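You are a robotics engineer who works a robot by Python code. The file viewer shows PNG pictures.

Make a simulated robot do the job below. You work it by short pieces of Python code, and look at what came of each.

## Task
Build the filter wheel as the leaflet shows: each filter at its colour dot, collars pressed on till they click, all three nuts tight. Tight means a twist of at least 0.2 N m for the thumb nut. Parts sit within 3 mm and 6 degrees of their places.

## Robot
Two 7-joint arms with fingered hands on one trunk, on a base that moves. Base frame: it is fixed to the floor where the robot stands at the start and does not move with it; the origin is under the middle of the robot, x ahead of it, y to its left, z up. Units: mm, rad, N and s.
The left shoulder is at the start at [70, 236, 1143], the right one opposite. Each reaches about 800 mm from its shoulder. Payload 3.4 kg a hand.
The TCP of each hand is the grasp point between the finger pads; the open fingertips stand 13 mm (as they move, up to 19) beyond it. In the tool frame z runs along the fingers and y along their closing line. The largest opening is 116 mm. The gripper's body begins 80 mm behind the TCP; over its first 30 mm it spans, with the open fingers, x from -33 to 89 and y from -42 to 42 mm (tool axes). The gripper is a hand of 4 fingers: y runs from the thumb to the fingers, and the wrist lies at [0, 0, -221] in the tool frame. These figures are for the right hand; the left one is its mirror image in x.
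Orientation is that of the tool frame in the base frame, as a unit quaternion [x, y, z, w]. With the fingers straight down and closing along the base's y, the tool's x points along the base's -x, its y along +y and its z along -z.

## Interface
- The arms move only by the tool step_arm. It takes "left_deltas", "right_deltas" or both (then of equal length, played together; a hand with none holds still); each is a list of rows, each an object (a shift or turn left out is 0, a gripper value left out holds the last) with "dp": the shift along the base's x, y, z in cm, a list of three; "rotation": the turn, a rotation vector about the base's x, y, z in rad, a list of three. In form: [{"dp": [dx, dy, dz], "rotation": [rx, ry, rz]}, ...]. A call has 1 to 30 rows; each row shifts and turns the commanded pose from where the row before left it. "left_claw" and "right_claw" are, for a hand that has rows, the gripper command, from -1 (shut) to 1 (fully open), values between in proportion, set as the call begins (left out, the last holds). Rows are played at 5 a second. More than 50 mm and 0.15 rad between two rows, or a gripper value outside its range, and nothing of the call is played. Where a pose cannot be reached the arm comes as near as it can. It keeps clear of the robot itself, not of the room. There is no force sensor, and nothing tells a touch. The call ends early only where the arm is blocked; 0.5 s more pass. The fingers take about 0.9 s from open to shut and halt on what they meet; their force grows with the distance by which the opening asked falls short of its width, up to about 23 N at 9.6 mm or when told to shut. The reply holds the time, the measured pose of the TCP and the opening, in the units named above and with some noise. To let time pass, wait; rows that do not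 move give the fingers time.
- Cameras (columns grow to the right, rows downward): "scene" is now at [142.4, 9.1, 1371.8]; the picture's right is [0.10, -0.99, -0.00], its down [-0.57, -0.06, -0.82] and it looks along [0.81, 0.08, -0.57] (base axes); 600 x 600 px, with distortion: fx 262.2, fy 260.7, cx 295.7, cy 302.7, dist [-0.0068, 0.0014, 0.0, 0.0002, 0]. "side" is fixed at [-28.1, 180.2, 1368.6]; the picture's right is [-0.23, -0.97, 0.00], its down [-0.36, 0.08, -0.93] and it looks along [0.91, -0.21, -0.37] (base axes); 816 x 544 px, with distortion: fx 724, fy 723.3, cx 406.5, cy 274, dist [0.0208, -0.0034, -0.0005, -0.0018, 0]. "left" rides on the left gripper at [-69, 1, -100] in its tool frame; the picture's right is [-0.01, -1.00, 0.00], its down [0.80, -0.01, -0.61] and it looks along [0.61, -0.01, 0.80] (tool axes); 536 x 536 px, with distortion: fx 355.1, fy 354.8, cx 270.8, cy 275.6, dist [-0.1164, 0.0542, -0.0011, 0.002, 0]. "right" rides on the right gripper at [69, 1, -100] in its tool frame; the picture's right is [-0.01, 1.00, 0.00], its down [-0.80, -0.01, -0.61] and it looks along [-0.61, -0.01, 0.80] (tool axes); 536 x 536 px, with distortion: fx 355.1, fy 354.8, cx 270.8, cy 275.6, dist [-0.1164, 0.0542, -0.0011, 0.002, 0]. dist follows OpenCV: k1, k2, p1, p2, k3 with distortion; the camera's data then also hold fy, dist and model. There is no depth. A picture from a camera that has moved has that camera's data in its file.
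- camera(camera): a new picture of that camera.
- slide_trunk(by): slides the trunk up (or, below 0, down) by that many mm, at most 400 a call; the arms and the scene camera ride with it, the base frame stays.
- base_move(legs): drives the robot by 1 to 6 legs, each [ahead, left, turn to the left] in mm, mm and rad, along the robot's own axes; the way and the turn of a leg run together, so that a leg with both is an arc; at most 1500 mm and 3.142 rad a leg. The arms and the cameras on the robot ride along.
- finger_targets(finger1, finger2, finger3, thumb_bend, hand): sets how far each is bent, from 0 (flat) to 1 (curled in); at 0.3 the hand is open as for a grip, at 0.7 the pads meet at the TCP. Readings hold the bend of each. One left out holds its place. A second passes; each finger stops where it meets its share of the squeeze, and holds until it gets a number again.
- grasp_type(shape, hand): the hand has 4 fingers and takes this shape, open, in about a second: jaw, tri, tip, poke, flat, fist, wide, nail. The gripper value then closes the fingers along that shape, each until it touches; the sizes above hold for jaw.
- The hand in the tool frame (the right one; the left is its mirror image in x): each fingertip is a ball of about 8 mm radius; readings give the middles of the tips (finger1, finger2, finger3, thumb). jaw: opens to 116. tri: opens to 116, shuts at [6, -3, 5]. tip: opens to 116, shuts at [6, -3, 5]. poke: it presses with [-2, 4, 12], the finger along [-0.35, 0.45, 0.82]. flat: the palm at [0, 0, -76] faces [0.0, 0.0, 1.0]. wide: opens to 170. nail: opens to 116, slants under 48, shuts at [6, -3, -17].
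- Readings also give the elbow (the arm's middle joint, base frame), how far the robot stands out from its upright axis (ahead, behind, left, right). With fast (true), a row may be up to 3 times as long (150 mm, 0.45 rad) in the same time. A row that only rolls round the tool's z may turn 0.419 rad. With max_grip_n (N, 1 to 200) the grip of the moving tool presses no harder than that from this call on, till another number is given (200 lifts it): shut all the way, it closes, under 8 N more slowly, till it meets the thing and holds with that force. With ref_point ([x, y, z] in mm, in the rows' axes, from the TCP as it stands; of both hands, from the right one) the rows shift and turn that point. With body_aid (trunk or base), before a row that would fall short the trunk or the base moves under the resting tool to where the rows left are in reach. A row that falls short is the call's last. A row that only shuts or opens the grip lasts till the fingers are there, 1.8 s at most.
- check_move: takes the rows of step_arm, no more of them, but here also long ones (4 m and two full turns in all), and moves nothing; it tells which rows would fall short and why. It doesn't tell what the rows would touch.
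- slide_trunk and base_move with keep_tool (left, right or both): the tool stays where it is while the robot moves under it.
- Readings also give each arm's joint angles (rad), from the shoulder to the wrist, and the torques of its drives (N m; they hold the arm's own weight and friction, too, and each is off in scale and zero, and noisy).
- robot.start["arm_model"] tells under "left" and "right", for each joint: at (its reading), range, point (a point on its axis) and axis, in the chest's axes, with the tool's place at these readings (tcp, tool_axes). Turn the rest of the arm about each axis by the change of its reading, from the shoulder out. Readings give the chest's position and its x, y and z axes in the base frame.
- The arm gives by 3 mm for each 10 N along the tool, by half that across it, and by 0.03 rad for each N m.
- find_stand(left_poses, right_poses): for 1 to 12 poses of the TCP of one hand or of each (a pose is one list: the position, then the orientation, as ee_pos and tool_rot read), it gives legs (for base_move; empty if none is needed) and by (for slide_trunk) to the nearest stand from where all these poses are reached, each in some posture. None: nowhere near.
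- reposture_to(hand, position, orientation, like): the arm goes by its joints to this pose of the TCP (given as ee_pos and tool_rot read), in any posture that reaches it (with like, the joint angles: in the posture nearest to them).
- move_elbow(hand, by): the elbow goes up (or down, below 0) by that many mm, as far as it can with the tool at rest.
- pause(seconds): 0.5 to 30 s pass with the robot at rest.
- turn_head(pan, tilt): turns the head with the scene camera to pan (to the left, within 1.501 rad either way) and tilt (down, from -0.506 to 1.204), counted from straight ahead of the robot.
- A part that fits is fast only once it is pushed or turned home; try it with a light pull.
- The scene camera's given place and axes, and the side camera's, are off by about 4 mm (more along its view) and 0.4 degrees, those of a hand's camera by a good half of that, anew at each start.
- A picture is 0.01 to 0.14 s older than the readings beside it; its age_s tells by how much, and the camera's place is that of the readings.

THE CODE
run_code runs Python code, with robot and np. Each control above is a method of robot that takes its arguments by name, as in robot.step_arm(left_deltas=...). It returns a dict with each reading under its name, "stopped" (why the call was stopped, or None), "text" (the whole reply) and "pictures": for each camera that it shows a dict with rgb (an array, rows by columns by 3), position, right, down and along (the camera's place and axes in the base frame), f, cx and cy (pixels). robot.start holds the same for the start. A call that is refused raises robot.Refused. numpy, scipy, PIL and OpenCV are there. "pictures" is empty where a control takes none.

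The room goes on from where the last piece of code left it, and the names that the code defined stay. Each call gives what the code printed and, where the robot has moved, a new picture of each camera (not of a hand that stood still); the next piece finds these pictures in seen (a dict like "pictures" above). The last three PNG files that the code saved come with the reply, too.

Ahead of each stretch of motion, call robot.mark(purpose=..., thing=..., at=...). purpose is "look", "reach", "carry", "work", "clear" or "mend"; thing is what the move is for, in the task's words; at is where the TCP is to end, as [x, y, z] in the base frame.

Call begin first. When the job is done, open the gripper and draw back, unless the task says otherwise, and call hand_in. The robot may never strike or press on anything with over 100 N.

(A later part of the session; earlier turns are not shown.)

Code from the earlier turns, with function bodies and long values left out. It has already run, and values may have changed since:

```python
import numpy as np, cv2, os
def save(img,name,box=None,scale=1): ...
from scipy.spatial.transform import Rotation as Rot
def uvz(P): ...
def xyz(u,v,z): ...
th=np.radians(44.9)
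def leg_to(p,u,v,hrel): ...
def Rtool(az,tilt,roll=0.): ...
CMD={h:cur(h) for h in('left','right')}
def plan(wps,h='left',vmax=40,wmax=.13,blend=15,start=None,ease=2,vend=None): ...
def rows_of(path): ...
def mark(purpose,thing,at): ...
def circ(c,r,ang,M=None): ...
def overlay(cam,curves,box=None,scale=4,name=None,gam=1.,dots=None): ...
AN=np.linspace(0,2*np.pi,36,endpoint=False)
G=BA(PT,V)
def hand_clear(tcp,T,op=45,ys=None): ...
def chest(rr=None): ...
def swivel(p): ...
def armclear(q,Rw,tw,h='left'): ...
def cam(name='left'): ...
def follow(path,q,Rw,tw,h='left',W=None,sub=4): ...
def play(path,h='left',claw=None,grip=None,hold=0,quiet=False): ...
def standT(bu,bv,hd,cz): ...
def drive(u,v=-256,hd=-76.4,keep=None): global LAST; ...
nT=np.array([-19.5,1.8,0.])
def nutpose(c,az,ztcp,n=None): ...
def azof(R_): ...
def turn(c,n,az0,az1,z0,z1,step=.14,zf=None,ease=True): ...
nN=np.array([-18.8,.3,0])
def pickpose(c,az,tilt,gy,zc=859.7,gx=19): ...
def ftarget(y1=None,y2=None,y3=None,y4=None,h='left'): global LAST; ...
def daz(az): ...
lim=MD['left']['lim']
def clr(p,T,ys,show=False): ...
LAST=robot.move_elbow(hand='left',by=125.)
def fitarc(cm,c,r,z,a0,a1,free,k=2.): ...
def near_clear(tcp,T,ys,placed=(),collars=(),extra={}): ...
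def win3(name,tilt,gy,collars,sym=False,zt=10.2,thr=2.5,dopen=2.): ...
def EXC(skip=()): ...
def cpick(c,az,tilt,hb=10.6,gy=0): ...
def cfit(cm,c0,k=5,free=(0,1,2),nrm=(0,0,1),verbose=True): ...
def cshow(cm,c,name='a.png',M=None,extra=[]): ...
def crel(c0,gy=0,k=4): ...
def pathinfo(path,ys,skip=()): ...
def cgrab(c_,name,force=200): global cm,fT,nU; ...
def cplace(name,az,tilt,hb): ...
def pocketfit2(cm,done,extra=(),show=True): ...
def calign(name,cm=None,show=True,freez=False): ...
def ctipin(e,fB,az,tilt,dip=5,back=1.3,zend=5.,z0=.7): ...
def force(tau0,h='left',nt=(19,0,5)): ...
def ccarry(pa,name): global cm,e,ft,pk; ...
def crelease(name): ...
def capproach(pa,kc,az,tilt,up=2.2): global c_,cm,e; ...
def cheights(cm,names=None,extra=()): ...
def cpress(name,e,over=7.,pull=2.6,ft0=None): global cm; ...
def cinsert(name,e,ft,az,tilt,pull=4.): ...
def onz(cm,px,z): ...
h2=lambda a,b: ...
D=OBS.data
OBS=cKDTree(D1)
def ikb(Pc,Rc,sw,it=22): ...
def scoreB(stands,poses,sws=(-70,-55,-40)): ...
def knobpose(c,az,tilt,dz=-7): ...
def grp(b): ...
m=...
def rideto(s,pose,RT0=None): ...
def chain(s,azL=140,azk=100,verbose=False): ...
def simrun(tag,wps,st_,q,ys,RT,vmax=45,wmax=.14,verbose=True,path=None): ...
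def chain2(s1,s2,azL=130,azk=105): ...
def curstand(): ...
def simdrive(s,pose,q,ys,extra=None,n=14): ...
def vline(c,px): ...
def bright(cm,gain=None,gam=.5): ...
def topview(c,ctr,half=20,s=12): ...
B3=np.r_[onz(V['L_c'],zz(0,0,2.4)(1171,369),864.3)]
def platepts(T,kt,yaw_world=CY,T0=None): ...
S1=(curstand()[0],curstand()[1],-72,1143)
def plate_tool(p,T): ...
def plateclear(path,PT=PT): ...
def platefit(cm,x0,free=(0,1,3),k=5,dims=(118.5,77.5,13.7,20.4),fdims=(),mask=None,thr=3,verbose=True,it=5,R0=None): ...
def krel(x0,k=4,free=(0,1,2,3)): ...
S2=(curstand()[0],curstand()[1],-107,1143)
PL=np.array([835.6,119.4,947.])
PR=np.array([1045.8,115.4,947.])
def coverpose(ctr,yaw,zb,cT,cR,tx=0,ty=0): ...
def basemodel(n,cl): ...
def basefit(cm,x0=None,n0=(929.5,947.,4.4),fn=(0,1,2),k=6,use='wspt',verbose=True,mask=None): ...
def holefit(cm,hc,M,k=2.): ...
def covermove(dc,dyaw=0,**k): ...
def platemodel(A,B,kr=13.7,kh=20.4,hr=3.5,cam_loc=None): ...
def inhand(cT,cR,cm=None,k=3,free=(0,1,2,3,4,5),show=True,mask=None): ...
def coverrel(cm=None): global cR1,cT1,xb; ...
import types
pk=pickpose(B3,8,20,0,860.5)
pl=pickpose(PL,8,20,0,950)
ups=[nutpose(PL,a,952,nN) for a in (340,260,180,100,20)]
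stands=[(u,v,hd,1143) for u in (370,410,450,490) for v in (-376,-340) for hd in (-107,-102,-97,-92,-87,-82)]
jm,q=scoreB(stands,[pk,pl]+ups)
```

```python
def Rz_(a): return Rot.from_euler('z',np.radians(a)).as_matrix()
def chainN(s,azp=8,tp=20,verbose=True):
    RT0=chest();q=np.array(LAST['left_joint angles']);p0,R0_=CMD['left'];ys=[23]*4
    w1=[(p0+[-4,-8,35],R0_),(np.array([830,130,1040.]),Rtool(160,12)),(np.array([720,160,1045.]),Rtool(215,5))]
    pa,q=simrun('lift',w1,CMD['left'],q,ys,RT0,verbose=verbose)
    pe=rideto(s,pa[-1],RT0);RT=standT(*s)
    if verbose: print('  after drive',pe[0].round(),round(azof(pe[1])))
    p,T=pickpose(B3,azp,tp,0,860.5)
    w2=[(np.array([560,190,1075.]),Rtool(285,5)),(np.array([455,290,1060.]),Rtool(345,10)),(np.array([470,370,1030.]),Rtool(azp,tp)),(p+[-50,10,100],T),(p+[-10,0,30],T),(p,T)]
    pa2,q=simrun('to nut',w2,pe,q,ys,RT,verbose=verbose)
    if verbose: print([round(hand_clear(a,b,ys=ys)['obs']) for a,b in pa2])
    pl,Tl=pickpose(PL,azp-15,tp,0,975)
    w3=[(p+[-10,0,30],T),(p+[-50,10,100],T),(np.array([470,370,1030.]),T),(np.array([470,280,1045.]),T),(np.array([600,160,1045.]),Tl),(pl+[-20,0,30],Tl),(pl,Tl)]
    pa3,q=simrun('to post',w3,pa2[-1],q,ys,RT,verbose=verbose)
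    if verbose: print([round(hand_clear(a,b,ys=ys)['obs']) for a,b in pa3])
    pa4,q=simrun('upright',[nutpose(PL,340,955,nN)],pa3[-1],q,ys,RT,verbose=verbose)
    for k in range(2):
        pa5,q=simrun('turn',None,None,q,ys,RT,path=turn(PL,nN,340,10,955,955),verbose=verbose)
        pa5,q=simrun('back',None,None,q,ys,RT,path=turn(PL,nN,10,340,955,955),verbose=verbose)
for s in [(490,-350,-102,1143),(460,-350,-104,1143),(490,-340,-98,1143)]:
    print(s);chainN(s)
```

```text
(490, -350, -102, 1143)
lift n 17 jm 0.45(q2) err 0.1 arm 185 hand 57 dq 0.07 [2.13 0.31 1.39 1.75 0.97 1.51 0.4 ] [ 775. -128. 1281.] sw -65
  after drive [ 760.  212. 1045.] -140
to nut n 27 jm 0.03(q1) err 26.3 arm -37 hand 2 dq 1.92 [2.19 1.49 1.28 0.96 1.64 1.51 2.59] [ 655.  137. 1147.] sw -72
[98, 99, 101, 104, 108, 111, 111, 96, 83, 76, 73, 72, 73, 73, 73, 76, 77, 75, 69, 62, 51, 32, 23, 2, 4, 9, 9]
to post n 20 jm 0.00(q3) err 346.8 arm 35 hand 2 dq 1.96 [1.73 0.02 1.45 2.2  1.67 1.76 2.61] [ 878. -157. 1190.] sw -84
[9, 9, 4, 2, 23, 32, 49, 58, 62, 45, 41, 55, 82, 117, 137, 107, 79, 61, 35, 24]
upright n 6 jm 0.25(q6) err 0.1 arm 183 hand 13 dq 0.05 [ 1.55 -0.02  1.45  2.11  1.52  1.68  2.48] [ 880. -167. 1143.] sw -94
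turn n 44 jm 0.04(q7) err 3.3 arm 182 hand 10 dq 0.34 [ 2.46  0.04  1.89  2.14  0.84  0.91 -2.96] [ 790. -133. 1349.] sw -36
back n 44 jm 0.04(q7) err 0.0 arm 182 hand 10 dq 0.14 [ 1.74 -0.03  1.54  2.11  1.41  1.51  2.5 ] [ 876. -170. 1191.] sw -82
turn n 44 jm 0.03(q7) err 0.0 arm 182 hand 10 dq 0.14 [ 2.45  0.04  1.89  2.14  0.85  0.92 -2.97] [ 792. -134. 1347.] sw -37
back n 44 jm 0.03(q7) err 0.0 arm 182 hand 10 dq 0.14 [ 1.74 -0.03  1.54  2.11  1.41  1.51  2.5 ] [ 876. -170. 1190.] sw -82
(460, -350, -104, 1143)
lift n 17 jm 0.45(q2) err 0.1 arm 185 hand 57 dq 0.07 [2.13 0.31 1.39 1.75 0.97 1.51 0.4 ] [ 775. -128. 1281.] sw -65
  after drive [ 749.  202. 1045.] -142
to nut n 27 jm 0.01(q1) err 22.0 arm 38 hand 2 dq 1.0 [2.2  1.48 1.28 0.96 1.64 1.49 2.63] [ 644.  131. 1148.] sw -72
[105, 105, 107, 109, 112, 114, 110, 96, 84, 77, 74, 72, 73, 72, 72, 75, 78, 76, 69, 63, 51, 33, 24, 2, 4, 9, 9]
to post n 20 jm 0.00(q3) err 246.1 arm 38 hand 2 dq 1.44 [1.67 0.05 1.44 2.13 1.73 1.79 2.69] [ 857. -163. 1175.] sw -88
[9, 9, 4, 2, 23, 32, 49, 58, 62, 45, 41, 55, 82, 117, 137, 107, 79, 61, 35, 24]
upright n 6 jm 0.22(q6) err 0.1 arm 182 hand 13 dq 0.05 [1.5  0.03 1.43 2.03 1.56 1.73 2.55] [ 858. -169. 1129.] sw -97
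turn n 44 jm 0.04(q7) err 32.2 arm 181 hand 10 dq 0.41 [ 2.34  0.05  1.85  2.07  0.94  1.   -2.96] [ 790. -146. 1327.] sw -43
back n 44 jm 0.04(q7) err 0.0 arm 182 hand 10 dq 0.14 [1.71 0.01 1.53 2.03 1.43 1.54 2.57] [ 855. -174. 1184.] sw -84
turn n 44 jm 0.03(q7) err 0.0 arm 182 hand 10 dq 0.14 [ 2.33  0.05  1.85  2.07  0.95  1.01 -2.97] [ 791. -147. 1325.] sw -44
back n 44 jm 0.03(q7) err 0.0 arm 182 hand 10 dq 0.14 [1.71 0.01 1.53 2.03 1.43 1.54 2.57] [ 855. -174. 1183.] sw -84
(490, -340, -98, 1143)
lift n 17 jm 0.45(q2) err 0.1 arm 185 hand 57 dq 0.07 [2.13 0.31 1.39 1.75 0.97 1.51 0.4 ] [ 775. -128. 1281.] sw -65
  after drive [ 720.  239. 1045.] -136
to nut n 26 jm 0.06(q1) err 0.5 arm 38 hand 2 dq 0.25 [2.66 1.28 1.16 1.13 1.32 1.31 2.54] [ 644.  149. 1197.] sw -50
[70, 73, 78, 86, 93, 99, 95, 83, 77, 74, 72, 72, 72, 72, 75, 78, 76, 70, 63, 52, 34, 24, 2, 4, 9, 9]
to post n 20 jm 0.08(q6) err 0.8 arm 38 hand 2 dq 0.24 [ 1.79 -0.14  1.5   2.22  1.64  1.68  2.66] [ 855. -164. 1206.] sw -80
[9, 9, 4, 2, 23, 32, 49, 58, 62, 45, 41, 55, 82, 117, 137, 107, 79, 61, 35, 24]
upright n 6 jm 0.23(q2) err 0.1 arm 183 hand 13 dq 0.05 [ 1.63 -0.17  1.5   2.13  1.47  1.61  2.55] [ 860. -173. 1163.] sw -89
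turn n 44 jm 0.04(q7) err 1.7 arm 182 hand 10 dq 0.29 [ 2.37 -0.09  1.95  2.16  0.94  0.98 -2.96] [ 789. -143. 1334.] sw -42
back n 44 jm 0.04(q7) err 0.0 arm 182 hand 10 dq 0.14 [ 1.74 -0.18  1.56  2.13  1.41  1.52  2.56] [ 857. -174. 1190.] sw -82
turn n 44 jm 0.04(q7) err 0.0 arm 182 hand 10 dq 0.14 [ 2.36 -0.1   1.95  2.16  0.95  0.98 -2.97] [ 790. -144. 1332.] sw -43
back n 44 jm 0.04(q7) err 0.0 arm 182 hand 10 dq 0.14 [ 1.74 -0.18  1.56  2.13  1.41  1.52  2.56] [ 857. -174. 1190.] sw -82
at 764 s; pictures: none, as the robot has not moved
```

```python
for az,tl in ((8,20),(0,20),(-10,25),(-20,30),(-40,40)):
    p,T=pickpose(B3,az,tl,0,860.5)
    for ys in ([23]*4,[7,23,23,7]):
        print(az,tl,ys,[np.round(clr(p+d,T,ys)[0]) for d in ([0,0,0],[-5,0,15],[-10,0,30],[-20,3,50],[-30,5,65],[-50,10,100])])
p,T=pickpose(B3,8,20,0,860.5)
clr(p,T,[23]*4,True);clr(p+[-10,0,30],T,[23]*4,True)
import matplotlib
matplotlib.use('Agg')
import matplotlib.pyplot as plt
D=OBS.data;m=(D[:,0]>400)&(D[:,0]<760)&(D[:,1]>180)&(D[:,1]<560)
fig,ax=plt.subplots(1,2,figsize=(14,7));s=ax[0].scatter(D[m,0],D[m,1],c=D[m,2],s=4);plt.colorbar(s);ax[0].plot(*B3[:2],'ro');ax[0].set_aspect('equal')
m2=m&(D[:,0]>570);ax[1].scatter(D[m2,1],D[m2,2],c=D[m2,0],s=4);ax[1].set_aspect('equal');fig.savefig('a.png',dpi=80)
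```

```text
8 20 [23, 23, 23, 23] [np.float64(9.0), np.float64(9.0), np.float64(9.0), np.float64(5.0), np.float64(-0.0), np.float64(12.0)]
8 20 [7, 23, 23, 7] [np.float64(9.0), np.float64(9.0), np.float64(9.0), np.float64(5.0), np.float64(-0.0), np.float64(12.0)]
0 20 [23, 23, 23, 23] [np.float64(13.0), np.float64(11.0), np.float64(7.0), np.float64(0.0), np.float64(0.0), np.float64(9.0)]
0 20 [7, 23, 23, 7] [np.float64(13.0), np.float64(11.0), np.float64(7.0), np.float64(0.0), np.float64(0.0), np.float64(9.0)]
-10 25 [23, 23, 23, 23] [np.float64(7.0), np.float64(3.0), np.float64(-0.0), np.float64(2.0), np.float64(4.0), np.float64(18.0)]
-10 25 [7, 23, 23, 7] [np.float64(7.0), np.float64(3.0), np.float64(-0.0), np.float64(2.0), np.float64(4.0), np.float64(19.0)]
-20 30 [23, 23, 23, 23] [np.float64(6.0), np.float64(4.0), np.float64(5.0), np.float64(6.0), np.float64(0.0), np.float64(18.0)]
-20 30 [7, 23, 23, 7] [np.float64(6.0), np.float64(4.0), np.float64(5.0), np.float64(8.0), np.float64(9.0), np.float64(24.0)]
-40 40 [23, 23, 23, 23] [np.float64(8.0), np.float64(6.0), np.float64(4.0), np.float64(7.0), np.float64(10.0), np.float64(23.0)]
-40 40 [7, 23, 23, 7] [np.float64(19.0), np.float64(16.0), np.float64(14.0), np.float64(14.0), np.float64(16.0), np.float64(34.0)]
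   obs 9.5 [  12.  -20. -118.] 24.0 [520. 339. 976.]
   obs 12.8 [ 12. -20. -98.] 24.0 [520. 339. 957.]
   obs 15.6 [ 19. -30. -76.] 14.0 [520. 339. 937.]
   wall 129.9 [-19.  50. -35.] 12.5
   wall 135.3 [ 19.  50. -35.] 12.5
   wall 140.6 [-19.  40. -23.] 10.5
   obs 9.5 [ 19. -40. -55.] 12.5 [520. 339. 947.]
   obs 9.8 [ 12. -20. -98.] 24.0 [520. 339. 986.]
   obs 10.7 [ 19. -30. -76.] 14.0 [520. 339. 967.]
   wall 130.0 [-19.  50. -35.] 12.5
   wall 135.4 [ 19.  50. -35.] 12.5
   wall 140.7 [-19.  40. -23.] 10.5
Traceback (most recent call last):
  File "code332", line 7, in <module>
    import matplotlib
ModuleNotFoundError: No module named 'matplotlib'
at 764 s; pictures: none, as the robot has not moved
```

```python
D=OBS.data;m=(D[:,0]>400)&(D[:,0]<760)&(D[:,1]>160)&(D[:,1]<560)
I=np.full((800,1500,3),255,np.uint8)
for P in D[m][np.argsort(D[m,2])]:
    c=cv2.applyColorMap(np.uint8([[np.clip((P[2]-849)/270*255,0,255)]]),cv2.COLORMAP_JET)[0,0][::-1]
    cv2.circle(I,(int((P[0]-400)*2),int((560-P[1])*2)),2,tuple(int(x) for x in c),-1)
    if P[0]>570: cv2.circle(I,(int(720+(P[1]-160)*2),int((1200-P[2])*2)),1,(0,0,0),-1)
    elif P[0]>490: cv2.circle(I,(int(720+(P[1]-160)*2),int((1200-P[2])*2)),1,(255,0,0),-1)
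cv2.circle(I,(int((B3[0]-400)*2),int((560-B3[1])*2)),24,(200,150,0),2)
save(I,'a.png')
cs=cam('scene');uv=cs.proj(B3)[0]
overlay(cs,[D[m][::3],circ(B3,12,AN)],(uv[0]-80,uv[1]-110,uv[0]+90,uv[1]+60),6,'b.png',gam=.8)
cs=cam('side');overlay(cs,[D[m][::3],circ(B3,12,AN)],(280,160,500,400),4,'c.png',gam=.8);
```

```text
at 764 s; pictures: a.png, b.png, c.png
```

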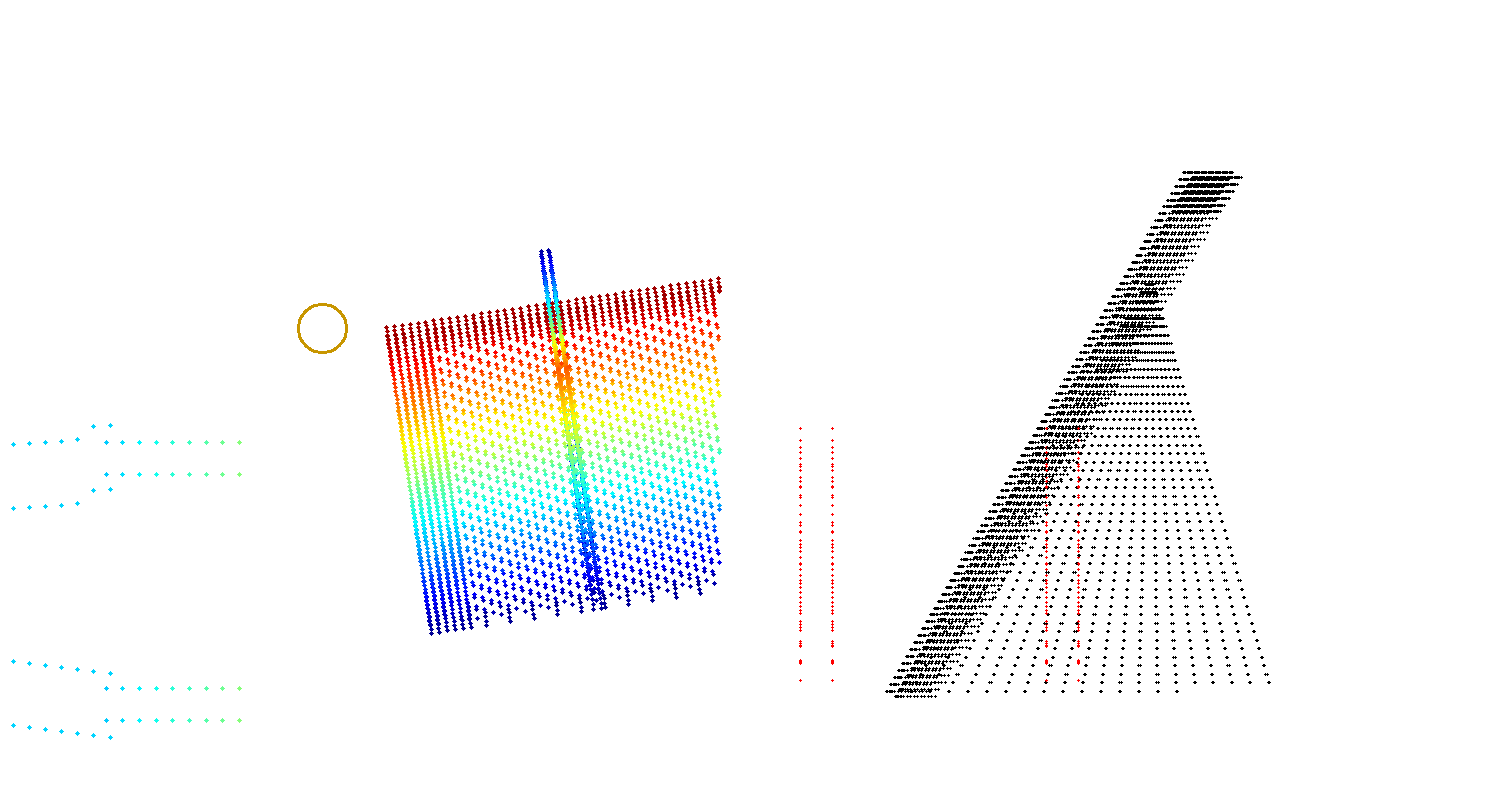

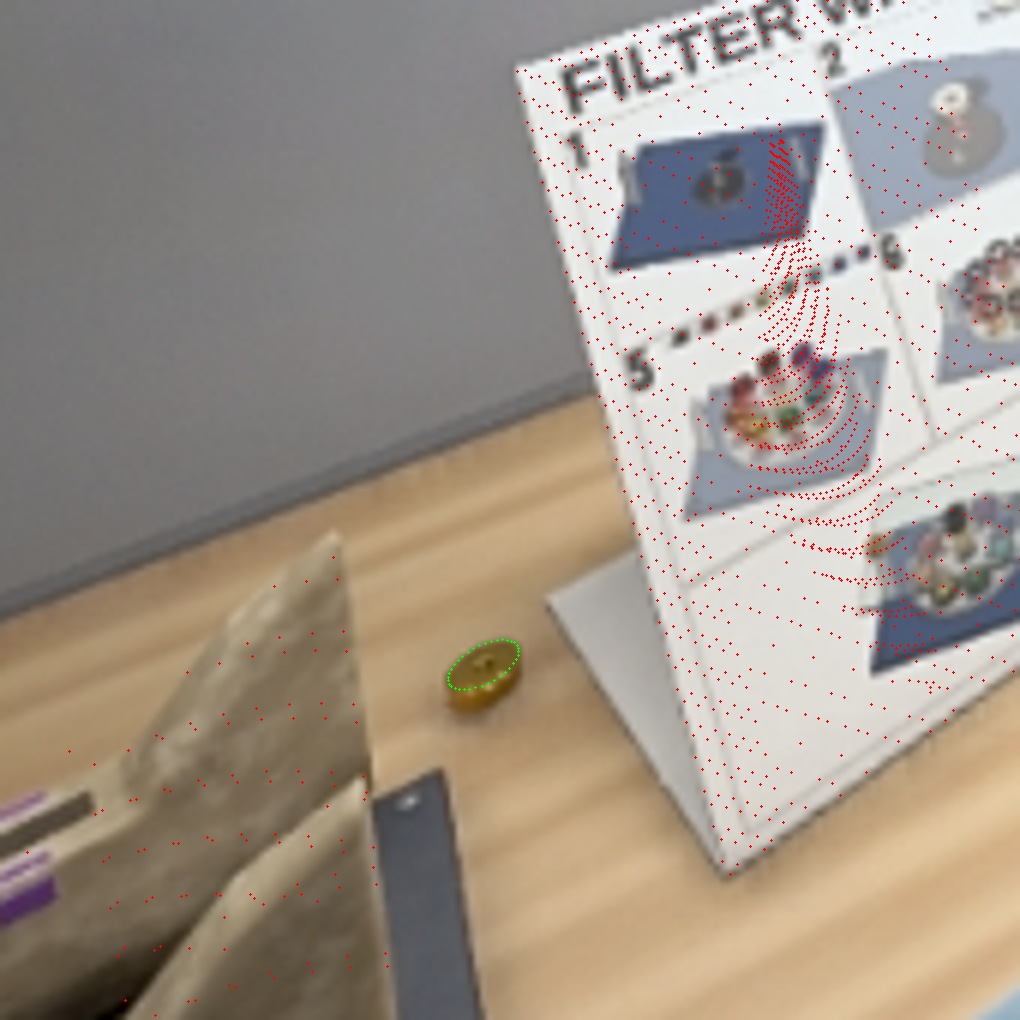

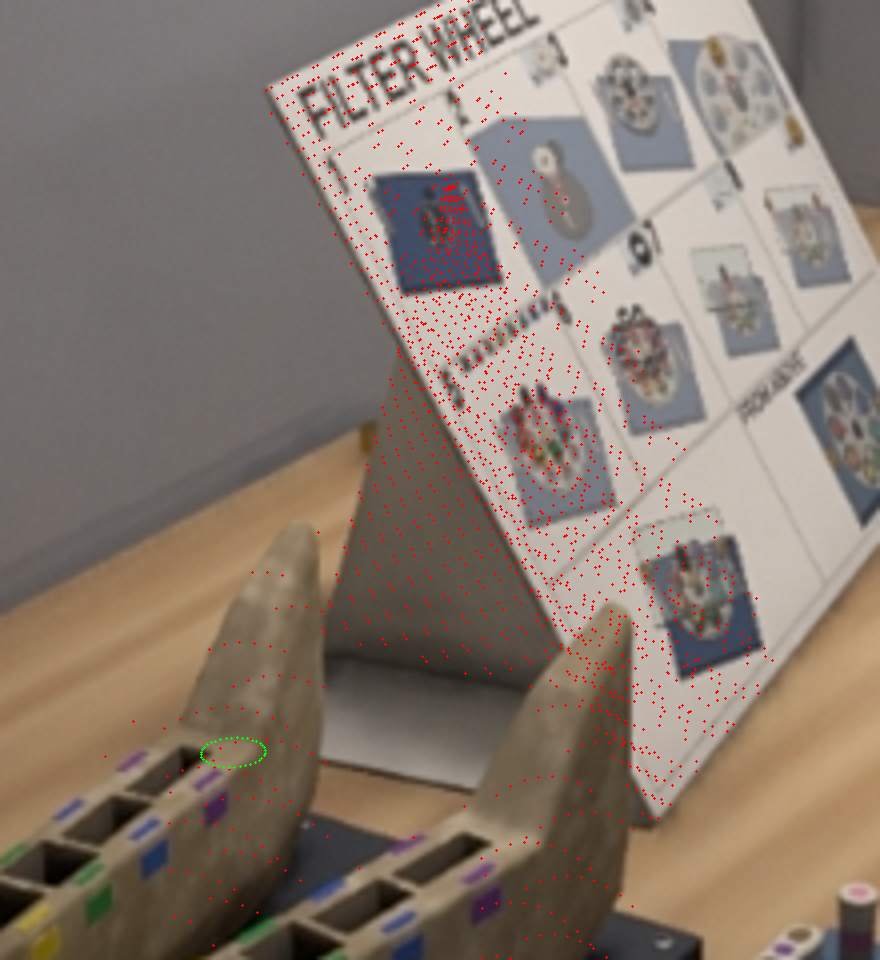

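```python
cs=cam('scene');cd=cam('side');uv=cs.proj(B3)[0];o1=np.round([uv[0]-80,uv[1]-110]);o2=np.array([280,160])
def T2(a,b):
    a=o1+(np.array(a)+.5)/6-.5;b=o2+(np.array(b)+.5)/4-.5
    A=[];bb=[]
    for c,p in((cs,a),(cd,b)):
        d=c.ray(p);d=d/np.linalg.norm(d);o=c.pose()[1];M=np.eye(3)-np.outer(d,d);A.append(M);bb.append(M@o)
    A=np.vstack(A);bb=np.concatenate(bb);x=np.linalg.lstsq(A,bb,rcond=None)[0];return x.round(1),np.abs(A@x-bb).max().round(1)
print('far ramus tip',T2((333,535),(303,523)),'near',T2((358,778),(617,602)),'leaflet corner',T2((517,68),(268,88)),'bottom',T2((730,876),(655,820)))
print('foot corner',cs.onz(o1+np.array([549,598])/6,852), 'jaw base corner',cs.onz(o1+np.array([440,770])/6,860))
m=(D[:,0]>480)&(D[:,0]<530)&(D[:,1]>300)&(D[:,1]<360)
for u_ in np.unique(D[m,0].round()): print(u_,D[m&(D[:,0].round()==u_),2].max(),D[m&(D[:,0].round()==u_),1].min(),D[m&(D[:,0].round()==u_),1].max())
```

```text
far ramus tip (array([520.3, 330.2, 988.3]), np.float64(0.7)) near (array([518.9, 207.4, 989.2]), np.float64(1.0)) leaflet corner (array([ 594.3,  393.7, 1113.7]), np.float64(0.5)) bottom (array([615.9, 244.5, 853.1]), np.float64(0.2))
foot corner [589.31 431.45 852.  ] jaw base corner [542.47 353.38 860.  ]
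486.0 961.4444444444445 323.0 339.0
495.0 967.5555555555555 323.0 339.0
503.0 973.6666666666666 323.0 339.0
511.0 979.7777777777778 323.0 339.0
520.0 985.8888888888889 323.0 339.0
at 764 s; pictures: none, as the robot has not moved
```

```python
stands=[(u,v,hd,1143) for u in (410,450,490) for v in (-330,-300) for hd in (-98,-92,-86,-80)]
res_=[]
for az in (-50,-40,-30,-20):
    for tl in (25,32,40,48):
        p,T=pickpose(B3,az,tl,0,860.5);ys=[7,23,23,7]
        best=None
        for d in ([-.3,.3,1],[-.5,.4,1],[-.6,.6,1],[-.8,.5,1],[-.4,.7,1]):
            d=np.array(d)/np.linalg.norm(d);c=min(min(clr(p+d*s,T,ys)) for s in range(0,181,15))
            if best is None or c>best[0]: best=(c,d)
        jm,q=scoreB(stands,[(p,T)],sws=(-70,-55,-40,-25))
        out=[]
        for i,s in enumerate(stands):
            for k in range(4):
                if jm[i,0,k]>.1: out.append((min(armclear(q[i,0,k],*standT(*s))[0],jm[i,0,k]*100),s[:3],k))
        out.sort(reverse=True)
        print(az,tl,'hand',round(best[0]),best[1].round(2),[(round(a),b,c) for a,b,c in out[:3]])
```

```text
-50 25 hand 6 [-0.42  0.34  0.84] [(39, (410, -330, -86), 3), (38, (410, -300, -80), 3), (38, (410, -330, -80), 2)]
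-50 32 hand 17 [-0.28  0.28  0.92] [(48, (410, -300, -86), 3), (46, (450, -300, -80), 3), (42, (450, -300, -86), 3)]
-50 40 hand 1 [-0.28  0.28  0.92] [(30, (450, -300, -80), 3), (29, (410, -300, -86), 3), (27, (490, -300, -80), 3)]
-50 48 hand -18 [-0.28  0.28  0.92] []
-40 25 hand 8 [-0.42  0.34  0.84] [(47, (410, -330, -86), 3), (46, (410, -300, -80), 3), (44, (450, -330, -80), 3)]
-40 32 hand 19 [-0.42  0.34  0.84] [(56, (410, -300, -86), 3), (55, (450, -300, -80), 3), (49, (490, -300, -80), 3)]
-40 40 hand 17 [-0.28  0.28  0.92] [(40, (450, -300, -80), 3), (40, (410, -300, -86), 3), (38, (410, -300, -80), 3)]
-40 48 hand 2 [-0.28  0.28  0.92] [(23, (450, -300, -80), 3), (23, (410, -300, -86), 3), (19, (410, -300, -80), 2)]
-30 25 hand 10 [-0.42  0.34  0.84] [(54, (410, -330, -86), 3), (51, (450, -330, -80), 3), (51, (410, -300, -80), 3)]
-30 32 hand 12 [-0.28  0.28  0.92] [(60, (450, -300, -80), 3), (57, (410, -330, -86), 3), (55, (410, -300, -80), 2)]
-30 40 hand 14 [-0.28  0.28  0.92] [(50, (410, -300, -86), 3), (50, (450, -300, -80), 3), (48, (410, -300, -80), 3)]
-30 48 hand 16 [-0.28  0.28  0.92] [(40, (410, -300, -80), 3), (36, (410, -300, -86), 3), (36, (450, -300, -80), 3)]
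-20 25 hand 6 [-0.28  0.28  0.92] [(57, (450, -330, -80), 3), (55, (410, -330, -80), 2), (54, (410, -330, -86), 3)]
-20 32 hand 6 [-0.28  0.28  0.92] [(60, (410, -300, -86), 2), (60, (450, -330, -80), 3), (59, (450, -300, -80), 2)]
-20 40 hand 6 [-0.28  0.28  0.92] [(56, (450, -300, -80), 3), (55, (410, -300, -80), 3), (54, (450, -330, -80), 3)]
-20 48 hand 8 [-0.28  0.28  0.92] [(51, (410, -300, -80), 3), (47, (450, -300, -80), 3), (45, (410, -300, -86), 3)]
at 764 s; pictures: none, as the robot has not moved
```

```python
def chainN(s,azp=-40,tp=33,verbose=True,azl=300,via=(470,270,1065)):
    RT0=chest();q=np.array(LAST['left_joint angles']);p0,R0_=CMD['left'];ys=[7,23,23,7]
    w1=[(p0+[-4,-8,35],R0_),(np.array([850,130,1040.]),Rtool(160,12)),(np.array([760,150,1050.]),Rtool(205,8))]
    out=[]
    def run(tag,w,st_,q,RT,path=None):
        pa=path or plan(w,start=st_,vmax=45,wmax=.14,blend=25);Q,E=follow(pa,np.array(q,float),*RT);jm=np.minimum(Q-lim[:,0],lim[:,1]-Q);jm[:,5]=np.minimum(jm[:,5],Q[:,5]);jm[:,3]=np.minimum(jm[:,3],Q[:,3]-.3)
        ac=min(armclear(q_,*RT)[0] for q_ in Q[::2]);out.append(f'{tag} jm {jm.min():.2f}(q{jm.min(0).argmin()+1}) e{E.max():.0f} arm {ac}')
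        if verbose: print(tag,len(pa),Q[-1].round(2),[round(hand_clear(a,b,ys=ys)['obs']) for a,b in pa])
        return pa,Q[-1]
    pa,q=run('lift',w1,CMD['left'],q,RT0)
    pe=rideto(s,pa[-1],RT0);RT=standT(*s)
    if verbose: print('  after drive',pe[0].round(),round(azof(pe[1])))
    p,T=pickpose(B3,azp,tp,0,860.5);d=np.array([-.42,.34,.84])
    w2=[(np.array([570,215,1065.]),Rtool(270,12)),(np.array(via,float),Rtool(azp-10,20)),(np.array([465,400,1050.]),Rtool(azp,tp-5)),(p+d*140,T),(p+d*40,T),(p,T)]
    pa2,q=run('nut',w2,pe,q,RT)
    pl,Tl=pickpose(PL,azl,tp,0,975)
    w3=[(p+d*140,T),(np.array([465,400,1050.]),Rtool(azp,tp-5)),(np.array(via,float),Rtool(azp-10,tp-5)),(np.array([600,150,1045.]),Rtool(azl,tp-5)),(pl+[-30,0,30],Tl),(pl,Tl)]
    pa3,q=run('post',w3,pa2[-1],q,RT)
    pa4,q=run('up',[nutpose(PL,340,955,nN)],pa3[-1],q,RT)
    pa5,q=run('turn',None,None,q,RT,path=turn(PL,nN,340,30,955,955))
    pa5,q=run('back',None,None,q,RT,path=turn(PL,nN,30,340,955,955))
    print(s[:3],' | '.join(out))
for s in [(490,-330,-98,1143),(490,-315,-94,1143),(450,-320,-96,1143),(450,-310,-92,1143),(410,-320,-96,1143),(410,-310,-92,1143),(410,-300,-86,1143),(450,-300,-86,1143)]:
    chainN(s,verbose=False)
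```

```text
(490, -330, -98) lift jm 0.45(q6) e0 arm 185 | nut jm -0.08(q4) e75 arm 57 | post jm -0.10(q4) e425 arm 57 | up jm 0.16(q2) e0 arm 167 | turn jm 0.13(q2) e0 arm 183 | back jm 0.13(q2) e0 arm 183
(490, -315, -94) lift jm 0.45(q6) e0 arm 185 | nut jm 0.03(q6) e47 arm 41 | post jm -0.10(q4) e302 arm 41 | up jm 0.03(q2) e0 arm 161 | turn jm 0.03(q2) e0 arm 182 | back jm 0.03(q2) e0 arm 182
(450, -320, -96) lift jm 0.45(q6) e0 arm 185 | nut jm -0.23(q4) e45 arm 59 | post jm -0.23(q4) e976 arm 59 | up jm 0.00(q1) e91 arm 147 | turn jm -1.09(q6) e495 arm 13 | back jm 0.00(q2) e66 arm -40
(450, -310, -92) lift jm 0.45(q6) e0 arm 185 | nut jm 0.03(q6) e22 arm 56 | post jm 0.03(q1) e24 arm 56 | up jm 0.03(q2) e1 arm 161 | turn jm 0.03(q3) e0 arm 182 | back jm 0.03(q3) e0 arm 182
(410, -320, -96) lift jm 0.45(q6) e0 arm 185 | nut jm -0.23(q4) e33 arm 62 | post jm -0.27(q4) e564 arm 35 | up jm -0.27(q4) e185 arm 48 | turn jm -0.27(q4) e118 arm 34 | back jm -0.27(q4) e135 arm 15
(410, -310, -92) lift jm 0.45(q6) e0 arm 185 | nut jm 0.03(q6) e12 arm 52 | post jm 0.03(q6) e14 arm 53 | up jm 0.03(q2) e2 arm 161 | turn jm 0.03(q2) e0 arm 182 | back jm 0.03(q2) e1 arm 182
(410, -300, -86) lift jm 0.45(q6) e0 arm 185 | nut jm 0.03(q6) e1 arm 47 | post jm 0.03(q6) e1 arm 38 | up jm 0.02(q2) e29 arm 161 | turn jm 0.02(q2) e6 arm 177 | back jm 0.03(q2) e20 arm 177
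(450, -300, -86) lift jm 0.45(q6) e0 arm 185 | nut jm 0.03(q6) e1 arm 47 | post jm 0.03(q6) e3 arm 38 | up jm 0.03(q2) e18 arm 161 | turn jm 0.03(q3) e0 arm 178 | back jm 0.03(q2) e9 arm 178
at 764 s; pictures: none, as the robot has not moved
```

```python
def runs(tag,w,st_,q,RT,ys,path=None,verbose=True,vmax=45,wmax=.14,blend=25):
    pa=path or plan(w,start=st_,vmax=vmax,wmax=wmax,blend=blend);Q,E=follow(pa,np.array(q,float),*RT);jm=np.minimum(Q-lim[:,0],lim[:,1]-Q);jm[:,5]=np.minimum(jm[:,5],Q[:,5]);jm[:,3]=np.minimum(jm[:,3],Q[:,3]-.3)
    ac=min(armclear(q_,*RT)[0] for q_ in Q);hc=[round(min(clr(a,b,ys))) for a,b in pa]
    print(f'{tag} n {len(pa)} jm {jm.min():.2f}(q{jm.min(0).argmin()+1}) e{E.max():.1f} arm {ac} hand {min(hc)}',Q[-1].round(2),'sw',round(swivel(armclear(Q[-1],*RT)[1])),hc if verbose else '')
    return pa,Q[-1]
def simdrive2(s0,s1,pose,q,ys,n=12):
    # arc leg from stand s0 to s1
    P0=xyz(s0[0],s0[1],0);h=np.radians(s0[2])+th;x,y=P0[:2];L=leg_to([x,y,h],s1[0],s1[1],np.radians(s1[2]));RT0=standT(*s0);out=[]
    for f in np.linspace(0,1,n):
        t=L[2]*f
        A=np.array([[np.sin(t),-(1-np.cos(t))],[1-np.cos(t),np.sin(t)]])/t if abs(t)>1e-6 else np.eye(2)
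        d=A@np.array(L[:2])*f;P=np.array([x+d[0]*np.cos(h)-d[1]*np.sin(h),y+d[0]*np.sin(h)+d[1]*np.cos(h),0]);u,v,_=uvz(P);si=(u,v,np.degrees(h+t-th),s0[3])
        p,T=rideto(si,pose,RT0);out.append((round(min(clr(p,T,ys))),armclear(q,*standT(*si))[0]))
    print('  leg',np.round(L,2),'end',p.round(),round(azof(T)),out);return p,T
ys=[7,23,23,7];dN=np.array([-.42,.34,.84])
for SA in [(420,-300,-78,1143),(450,-300,-76,1143),(400,-310,-80,1143)]:
    print(SA)
    RT0=chest();q=np.array(LAST['left_joint angles']);p0,R0_=CMD['left']
    w1=[(p0+[-4,-8,35],R0_),(np.array([860,125,1045.]),Rtool(160,12)),(np.array([790,135,1055.]),Rtool(205,8))]
    pa,q=runs('lift',w1,CMD['left'],q,RT0,ys,verbose=False)
    pe=simdrive2(curstand(),SA,pa[-1],q,ys);RT=standT(*SA)
    p,T=pickpose(B3,-40,33,0,860.5)
    w2=[(np.array([450,390,1055.]),Rtool(290,20)),(p+dN*150,T),(p+dN*40,T),(p,T)]
    pa2,q=runs('nut',w2,pe,q,RT,ys)
```

```text
(420, -300, -78, 1143)
lift n 15 jm 0.41(q6) e0.0 arm 185 hand 47 [2.09 0.22 1.48 1.6  0.94 1.59 0.46] sw -67 
  leg [ 7.06 76.75  0.5 ] end [ 509.  330. 1055.] -126 [(91, 242), (99, 242), (115, 223), (105, 203), (85, 185), (66, 169), (47, 155), (30, 143), (23, 133), (34, 127), (38, 127), (48, 133)]
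nut n 18 jm 0.03(q6) e0.5 arm 31 hand 19 [1.89 0.86 2.04 1.02 1.25 1.62 2.06] sw -48 [48, 45, 41, 41, 47, 56, 68, 80, 86, 75, 61, 48, 37, 36, 40, 25, 19, 20]
(450, -300, -76, 1143)
lift n 15 jm 0.41(q6) e0.0 arm 185 hand 47 [2.09 0.22 1.48 1.6  0.94 1.59 0.46] sw -67 
  leg [38.76 77.44  0.54] end [ 517.  333. 1055.] -124 [(91, 242), (99, 242), (115, 223), (105, 202), (84, 184), (64, 168), (46, 154), (28, 142), (19, 132), (28, 126), (30, 125), (40, 130)]
nut n 18 jm 0.03(q6) e0.5 arm 31 hand 19 [1.94 0.87 2.05 1.03 1.18 1.6  2.03] sw -45 [40, 37, 34, 35, 42, 53, 67, 80, 86, 73, 59, 47, 37, 37, 40, 25, 19, 20]
(400, -310, -80, 1143)
lift n 15 jm 0.41(q6) e0.0 arm 185 hand 47 [2.09 0.22 1.48 1.6  0.94 1.59 0.46] sw -67 
  leg [-13.85  65.51   0.47] end [ 511.  317. 1055.] -128 [(91, 242), (99, 242), (114, 226), (109, 207), (90, 189), (72, 174), (54, 160), (38, 148), (31, 138), (38, 131), (46, 130), (56, 135)]
nut n 18 jm -0.08(q4) e2.4 arm 33 hand 19 [1.77 0.9  2.02 0.91 1.38 1.68 2.12] sw -56 [56, 55, 48, 44, 46, 54, 65, 79, 85, 77, 62, 49, 38, 36, 41, 25, 19, 20]
at 764 s; pictures: none, as the robot has not moved
```

```python
for SA,e1,a1_ in [((430,-300,-76,1143),(770,130,1045.),225),((450,-300,-74,1143),(770,130,1045.),225),((450,-300,-74,1143),(780,130,1045.),245)]:
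    print(SA)
    RT0=chest();q=np.array(LAST['left_joint angles']);p0,R0_=CMD['left']
    w1=[(p0+[-4,-8,35],R0_),(np.array([860,125,1035.]),Rtool(165,10)),(np.array(e1),Rtool(a1_,0))]
    pa,q=runs('lift',w1,CMD['left'],q,RT0,ys,verbose=False)
    pe=simdrive2(curstand(),SA,pa[-1],q,ys);RT=standT(*SA)
    p,T=pickpose(B3,-40,33,0,860.5)
    w2=[(np.array([480,400,1030.]),Rtool(300,12)),(p+dN*130+[-5,0,0],Rtool(318,25)),(p+dN*40,T),(p,T)]
    pa2,q=runs('nut',w2,pe,q,RT,ys)
```

```text
(430, -300, -76, 1143)
lift n 18 jm 0.45(q2) e0.0 arm 185 hand 47 [2.08 0.15 1.43 1.82 1.07 1.5  0.66] sw -67 
  leg [18.53 76.97  0.54] end [ 482.  319. 1045.] -104 [(88, 242), (101, 242), (122, 230), (109, 210), (90, 192), (71, 175), (53, 161), (42, 149), (43, 142), (42, 141), (50, 147), (48, 158)]
nut n 15 jm 0.17(q6) e0.2 arm 50 hand 19 [1.81 0.81 2.02 1.02 1.34 1.66 2.04] sw -54 [48, 46, 46, 50, 49, 49, 53, 58, 56, 49, 40, 33, 24, 19, 20]
(450, -300, -74, 1143)
lift n 18 jm 0.45(q2) e0.0 arm 185 hand 47 [2.08 0.15 1.43 1.82 1.07 1.5  0.66] sw -67 
  leg [40.17 76.88  0.57] end [ 480.  320. 1045.] -102 [(88, 242), (101, 242), (122, 229), (108, 209), (89, 190), (70, 174), (52, 159), (41, 147), (40, 141), (41, 141), (48, 147), (48, 159)]
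nut n 15 jm 0.17(q6) e0.2 arm 48 hand 19 [1.81 0.79 2.02 1.03 1.34 1.67 2.02] sw -54 [48, 47, 47, 51, 49, 50, 54, 58, 56, 48, 39, 32, 24, 19, 20]
(450, -300, -74, 1143)
lift n 21 jm 0.45(q2) e0.0 arm 185 hand 47 [2.02 0.16 1.41 1.79 1.12 1.54 1.01] sw -71 
  leg [40.17 76.88  0.57] end [ 489.  325. 1045.] -82 [(86, 242), (101, 242), (123, 229), (112, 209), (91, 190), (72, 173), (54, 158), (42, 146), (28, 138), (28, 136), (30, 141), (48, 152)]
nut n 12 jm 0.17(q6) e0.2 arm 48 hand 19 [1.81 0.79 2.02 1.03 1.34 1.67 2.02] sw -54 [48, 48, 47, 48, 56, 56, 50, 41, 33, 24, 19, 20]
at 764 s; pictures: none, as the robot has not moved
```

```python
p,T=pickpose(B3,-40,33,0,860.5)
for ys_ in ([7,26,26,7],[7,24,24,7],[23]*4): print(ys_,[round(min(clr(p+dN*s,T,ys_))) for s in range(0,141,20)])
mark('clear','clear cover',(770,130,1045))
ftarget(y1=7,y2=26,y3=26,y4=7)
cm=cam('left');overlay(cm,[],None,2,'a.png',gam=1.2);print(LAST['left_fingertips'])
```

```text
[7, 26, 26, 7] [19, 19, 22, 27, 34, 42, 41, 34]
[7, 24, 24, 7] [20, 19, 22, 27, 34, 42, 41, 34]
[23, 23, 23, 23] [9, 9, 13, 20, 28, 40, 41, 34]
tips [  7.4  26.3 -26.9  -7.7] 765.7
[[-19.6, 7.4, 4.6], [18.8, 26.3, 3.4], [18.5, -26.9, 5.7], [-18.5, -7.7, 4.6]]
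at 766 s; pictures: scene, left, side, a.png
```

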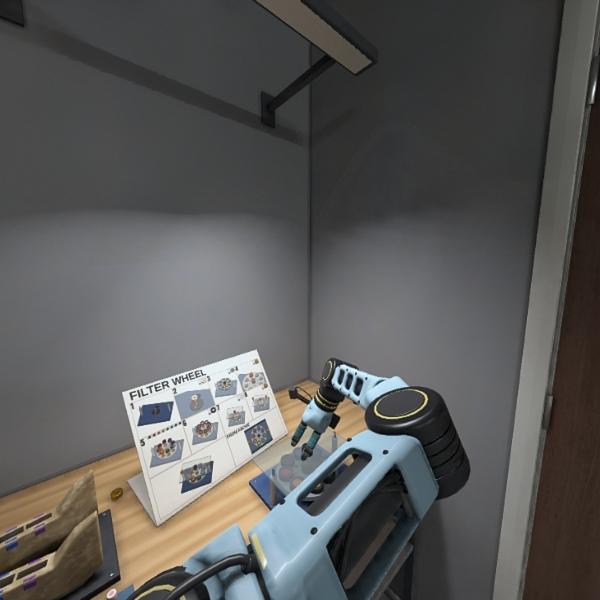

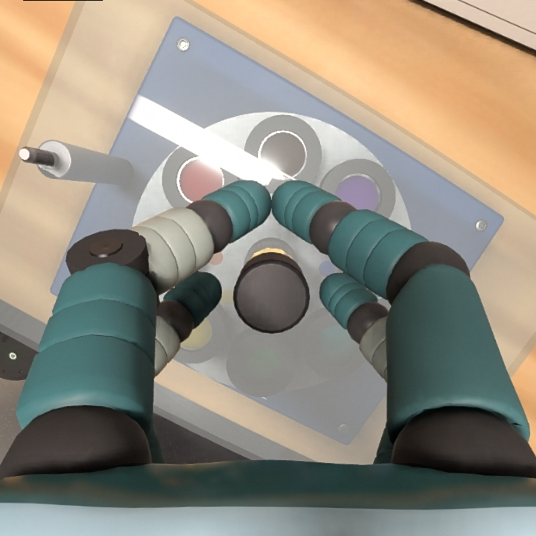

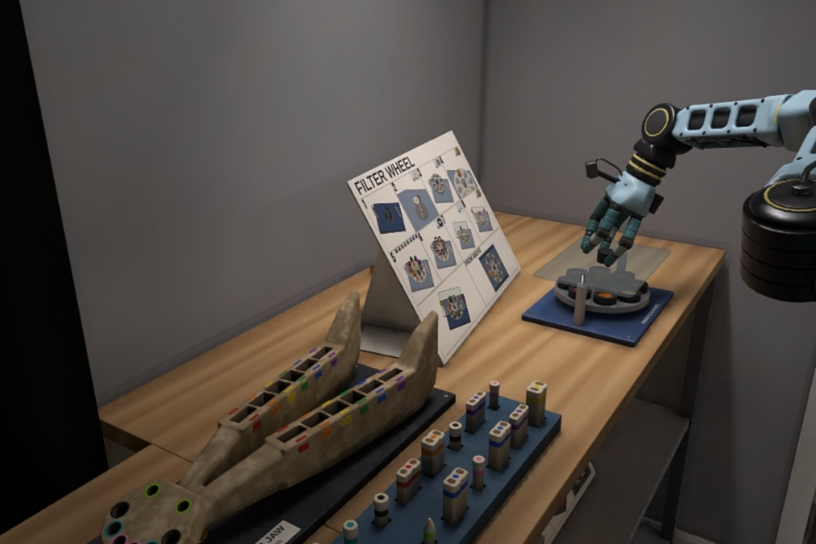

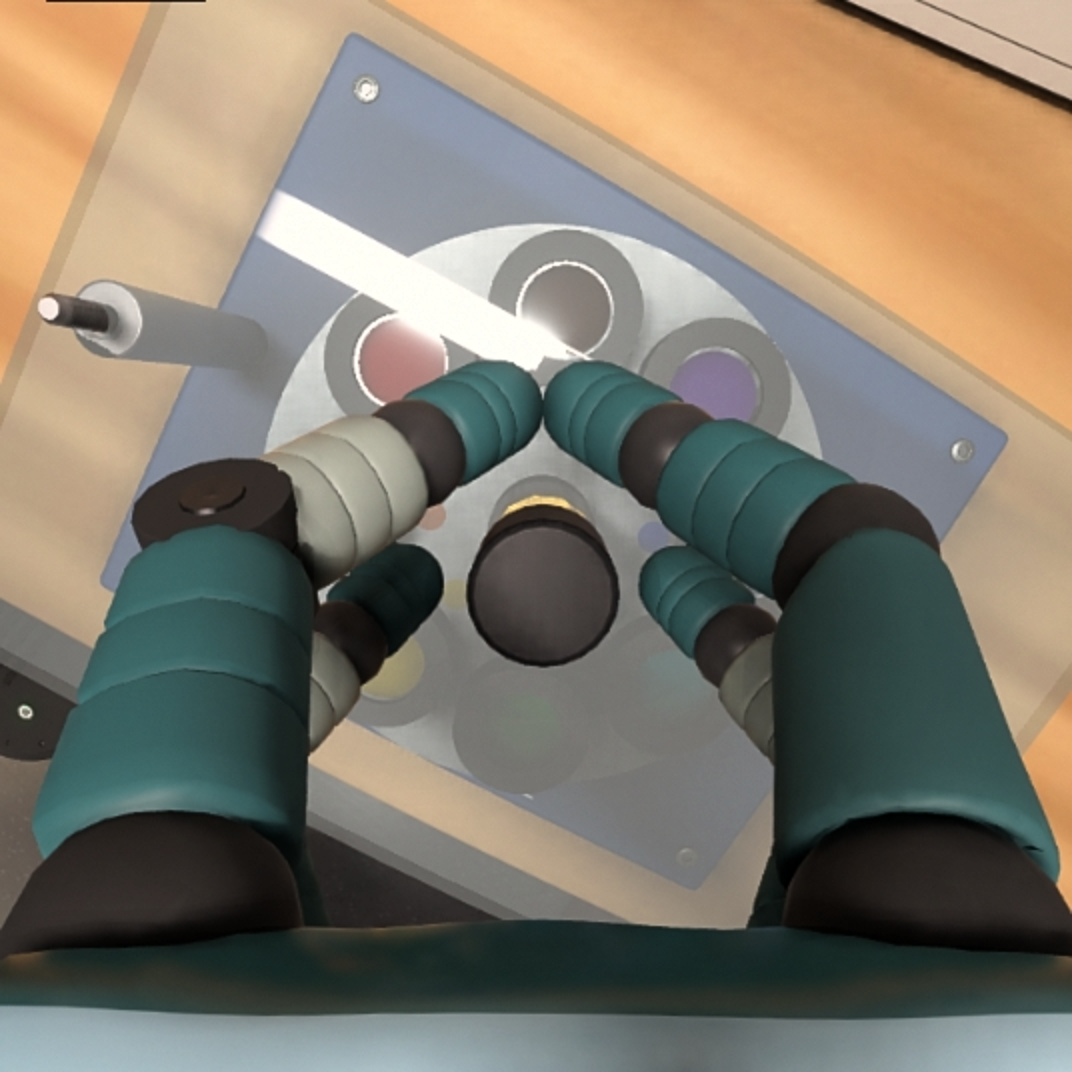

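```python
ys=[7,26,26,7];p0,R0_=CMD['left']
w1=[(p0+[0,0,30],R0_),(np.array([875,125,1030.]),Rtool(160,10)),(np.array([770,130,1045.]),Rtool(228,0))]
pa=plan(w1,vmax=45,wmax=.14,blend=15)
print([ (round(a[2]),round(azof(b))) for a,b in pa[:6]])
play(pa)
SA=(440,-300,-75,1143)
pe=simdrive2(curstand(),SA,CMD['left'],np.array(LAST['left_joint angles']),ys)
```

```text
[(960, 118), (976, 118), (993, 122), (1000, 129), (1007, 137), (1014, 144)]
t=770.4 tcp [ 769.1  131.6 1044.7] err [-0.9  1.6 -0.3] [1. 1. 1.] open 0.6 q [2.08 0.15 1.44 1.82 1.07 1.49 0.71] elb [ 779. -173. 1277.] cz 1142.4
  leg [29.34 77.01  0.55] end [ 481.  319. 1045.] -100 [(87, 242), (100, 242), (120, 229), (108, 209), (88, 190), (69, 174), (52, 159), (43, 147), (41, 140), (39, 140), (47, 145), (47, 157)]
at 770 s; pictures: scene, left, side
```

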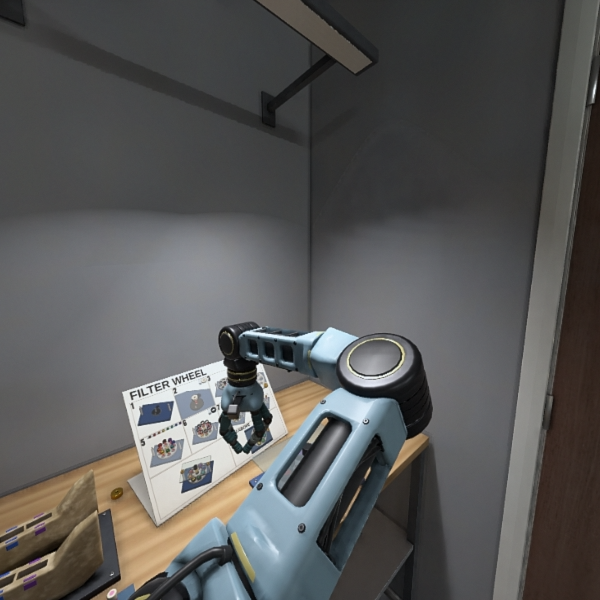

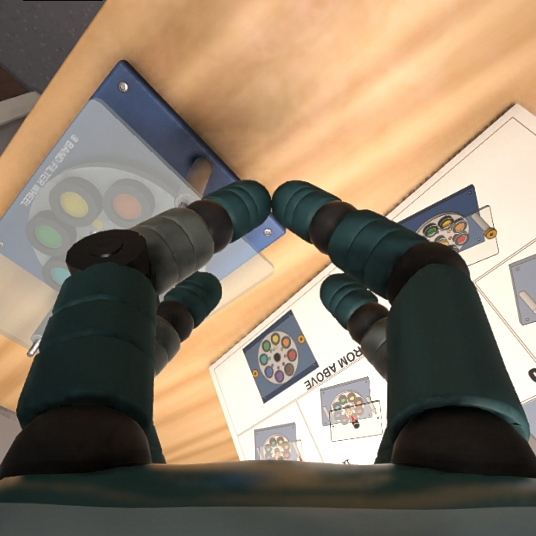

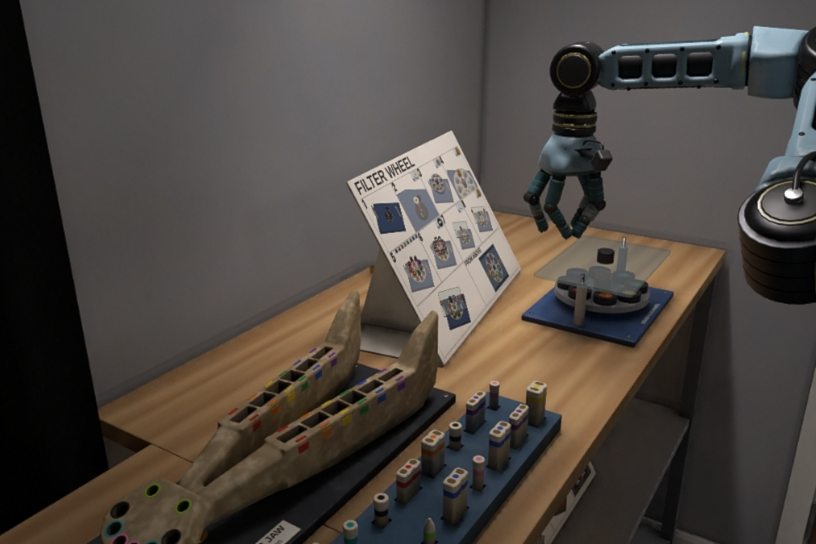

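```python
p,T=pickpose(B3,-40,33,0,860.5)
mark('reach','nut for the left post',p)
drive(*SA[:3])
print(curstand(),CMD['left'][0].round(1),azof(CMD['left'][1]))
w2=[(np.array([480,400,1030.]),Rtool(300,12)),(p+dN*130+[-5,0,0],Rtool(318,25)),(p+dN*55,T)]
pa2,q=runs('nut',w2,CMD['left'],np.array(LAST['left_joint angles']),chest(),ys)
r=robot.check_move(left_deltas=rows_of(pa2));print(r['text'][:600])
```

```text
stopped None | clock 772.5 | base uv [ 434.83 -303.16] hd -74.7 | chest z 1142.5 out [376.0, 263.0, 645.0, 558.0]
left tcp [ 476.67  320.66 1045.7 ] x [ 0.18  0.98 -0.  ] z [-0.  0. -1.] open 0.6 q [2.082, 0.152, 1.436, 1.82, 1.068, 1.492, 0.712] elbow [ 648.   70. 1276.]
(np.float64(434.8347541087785), np.float64(-303.1560268560699), np.float64(-74.69380534680282), 1142.5) [ 476.7  320.7 1045.7] -100.23969193905315
nut n 13 jm 0.17(q6) e0.2 arm 56 hand 25 [1.89 0.86 1.91 0.91 1.31 1.77 2.08] sw -55 [49, 47, 48, 52, 50, 51, 57, 57, 53, 43, 36, 30, 25]
every row is in reach
left fingertips at the last pose, as now bent (base frame): [[949.0, 60.0, 927.0], [965.0, 94.0, 907.0], [911.0, 88.0, 906.0], [933.0, 58.0, 927.0]]
at 772 s; pictures: scene, right, left, side
```

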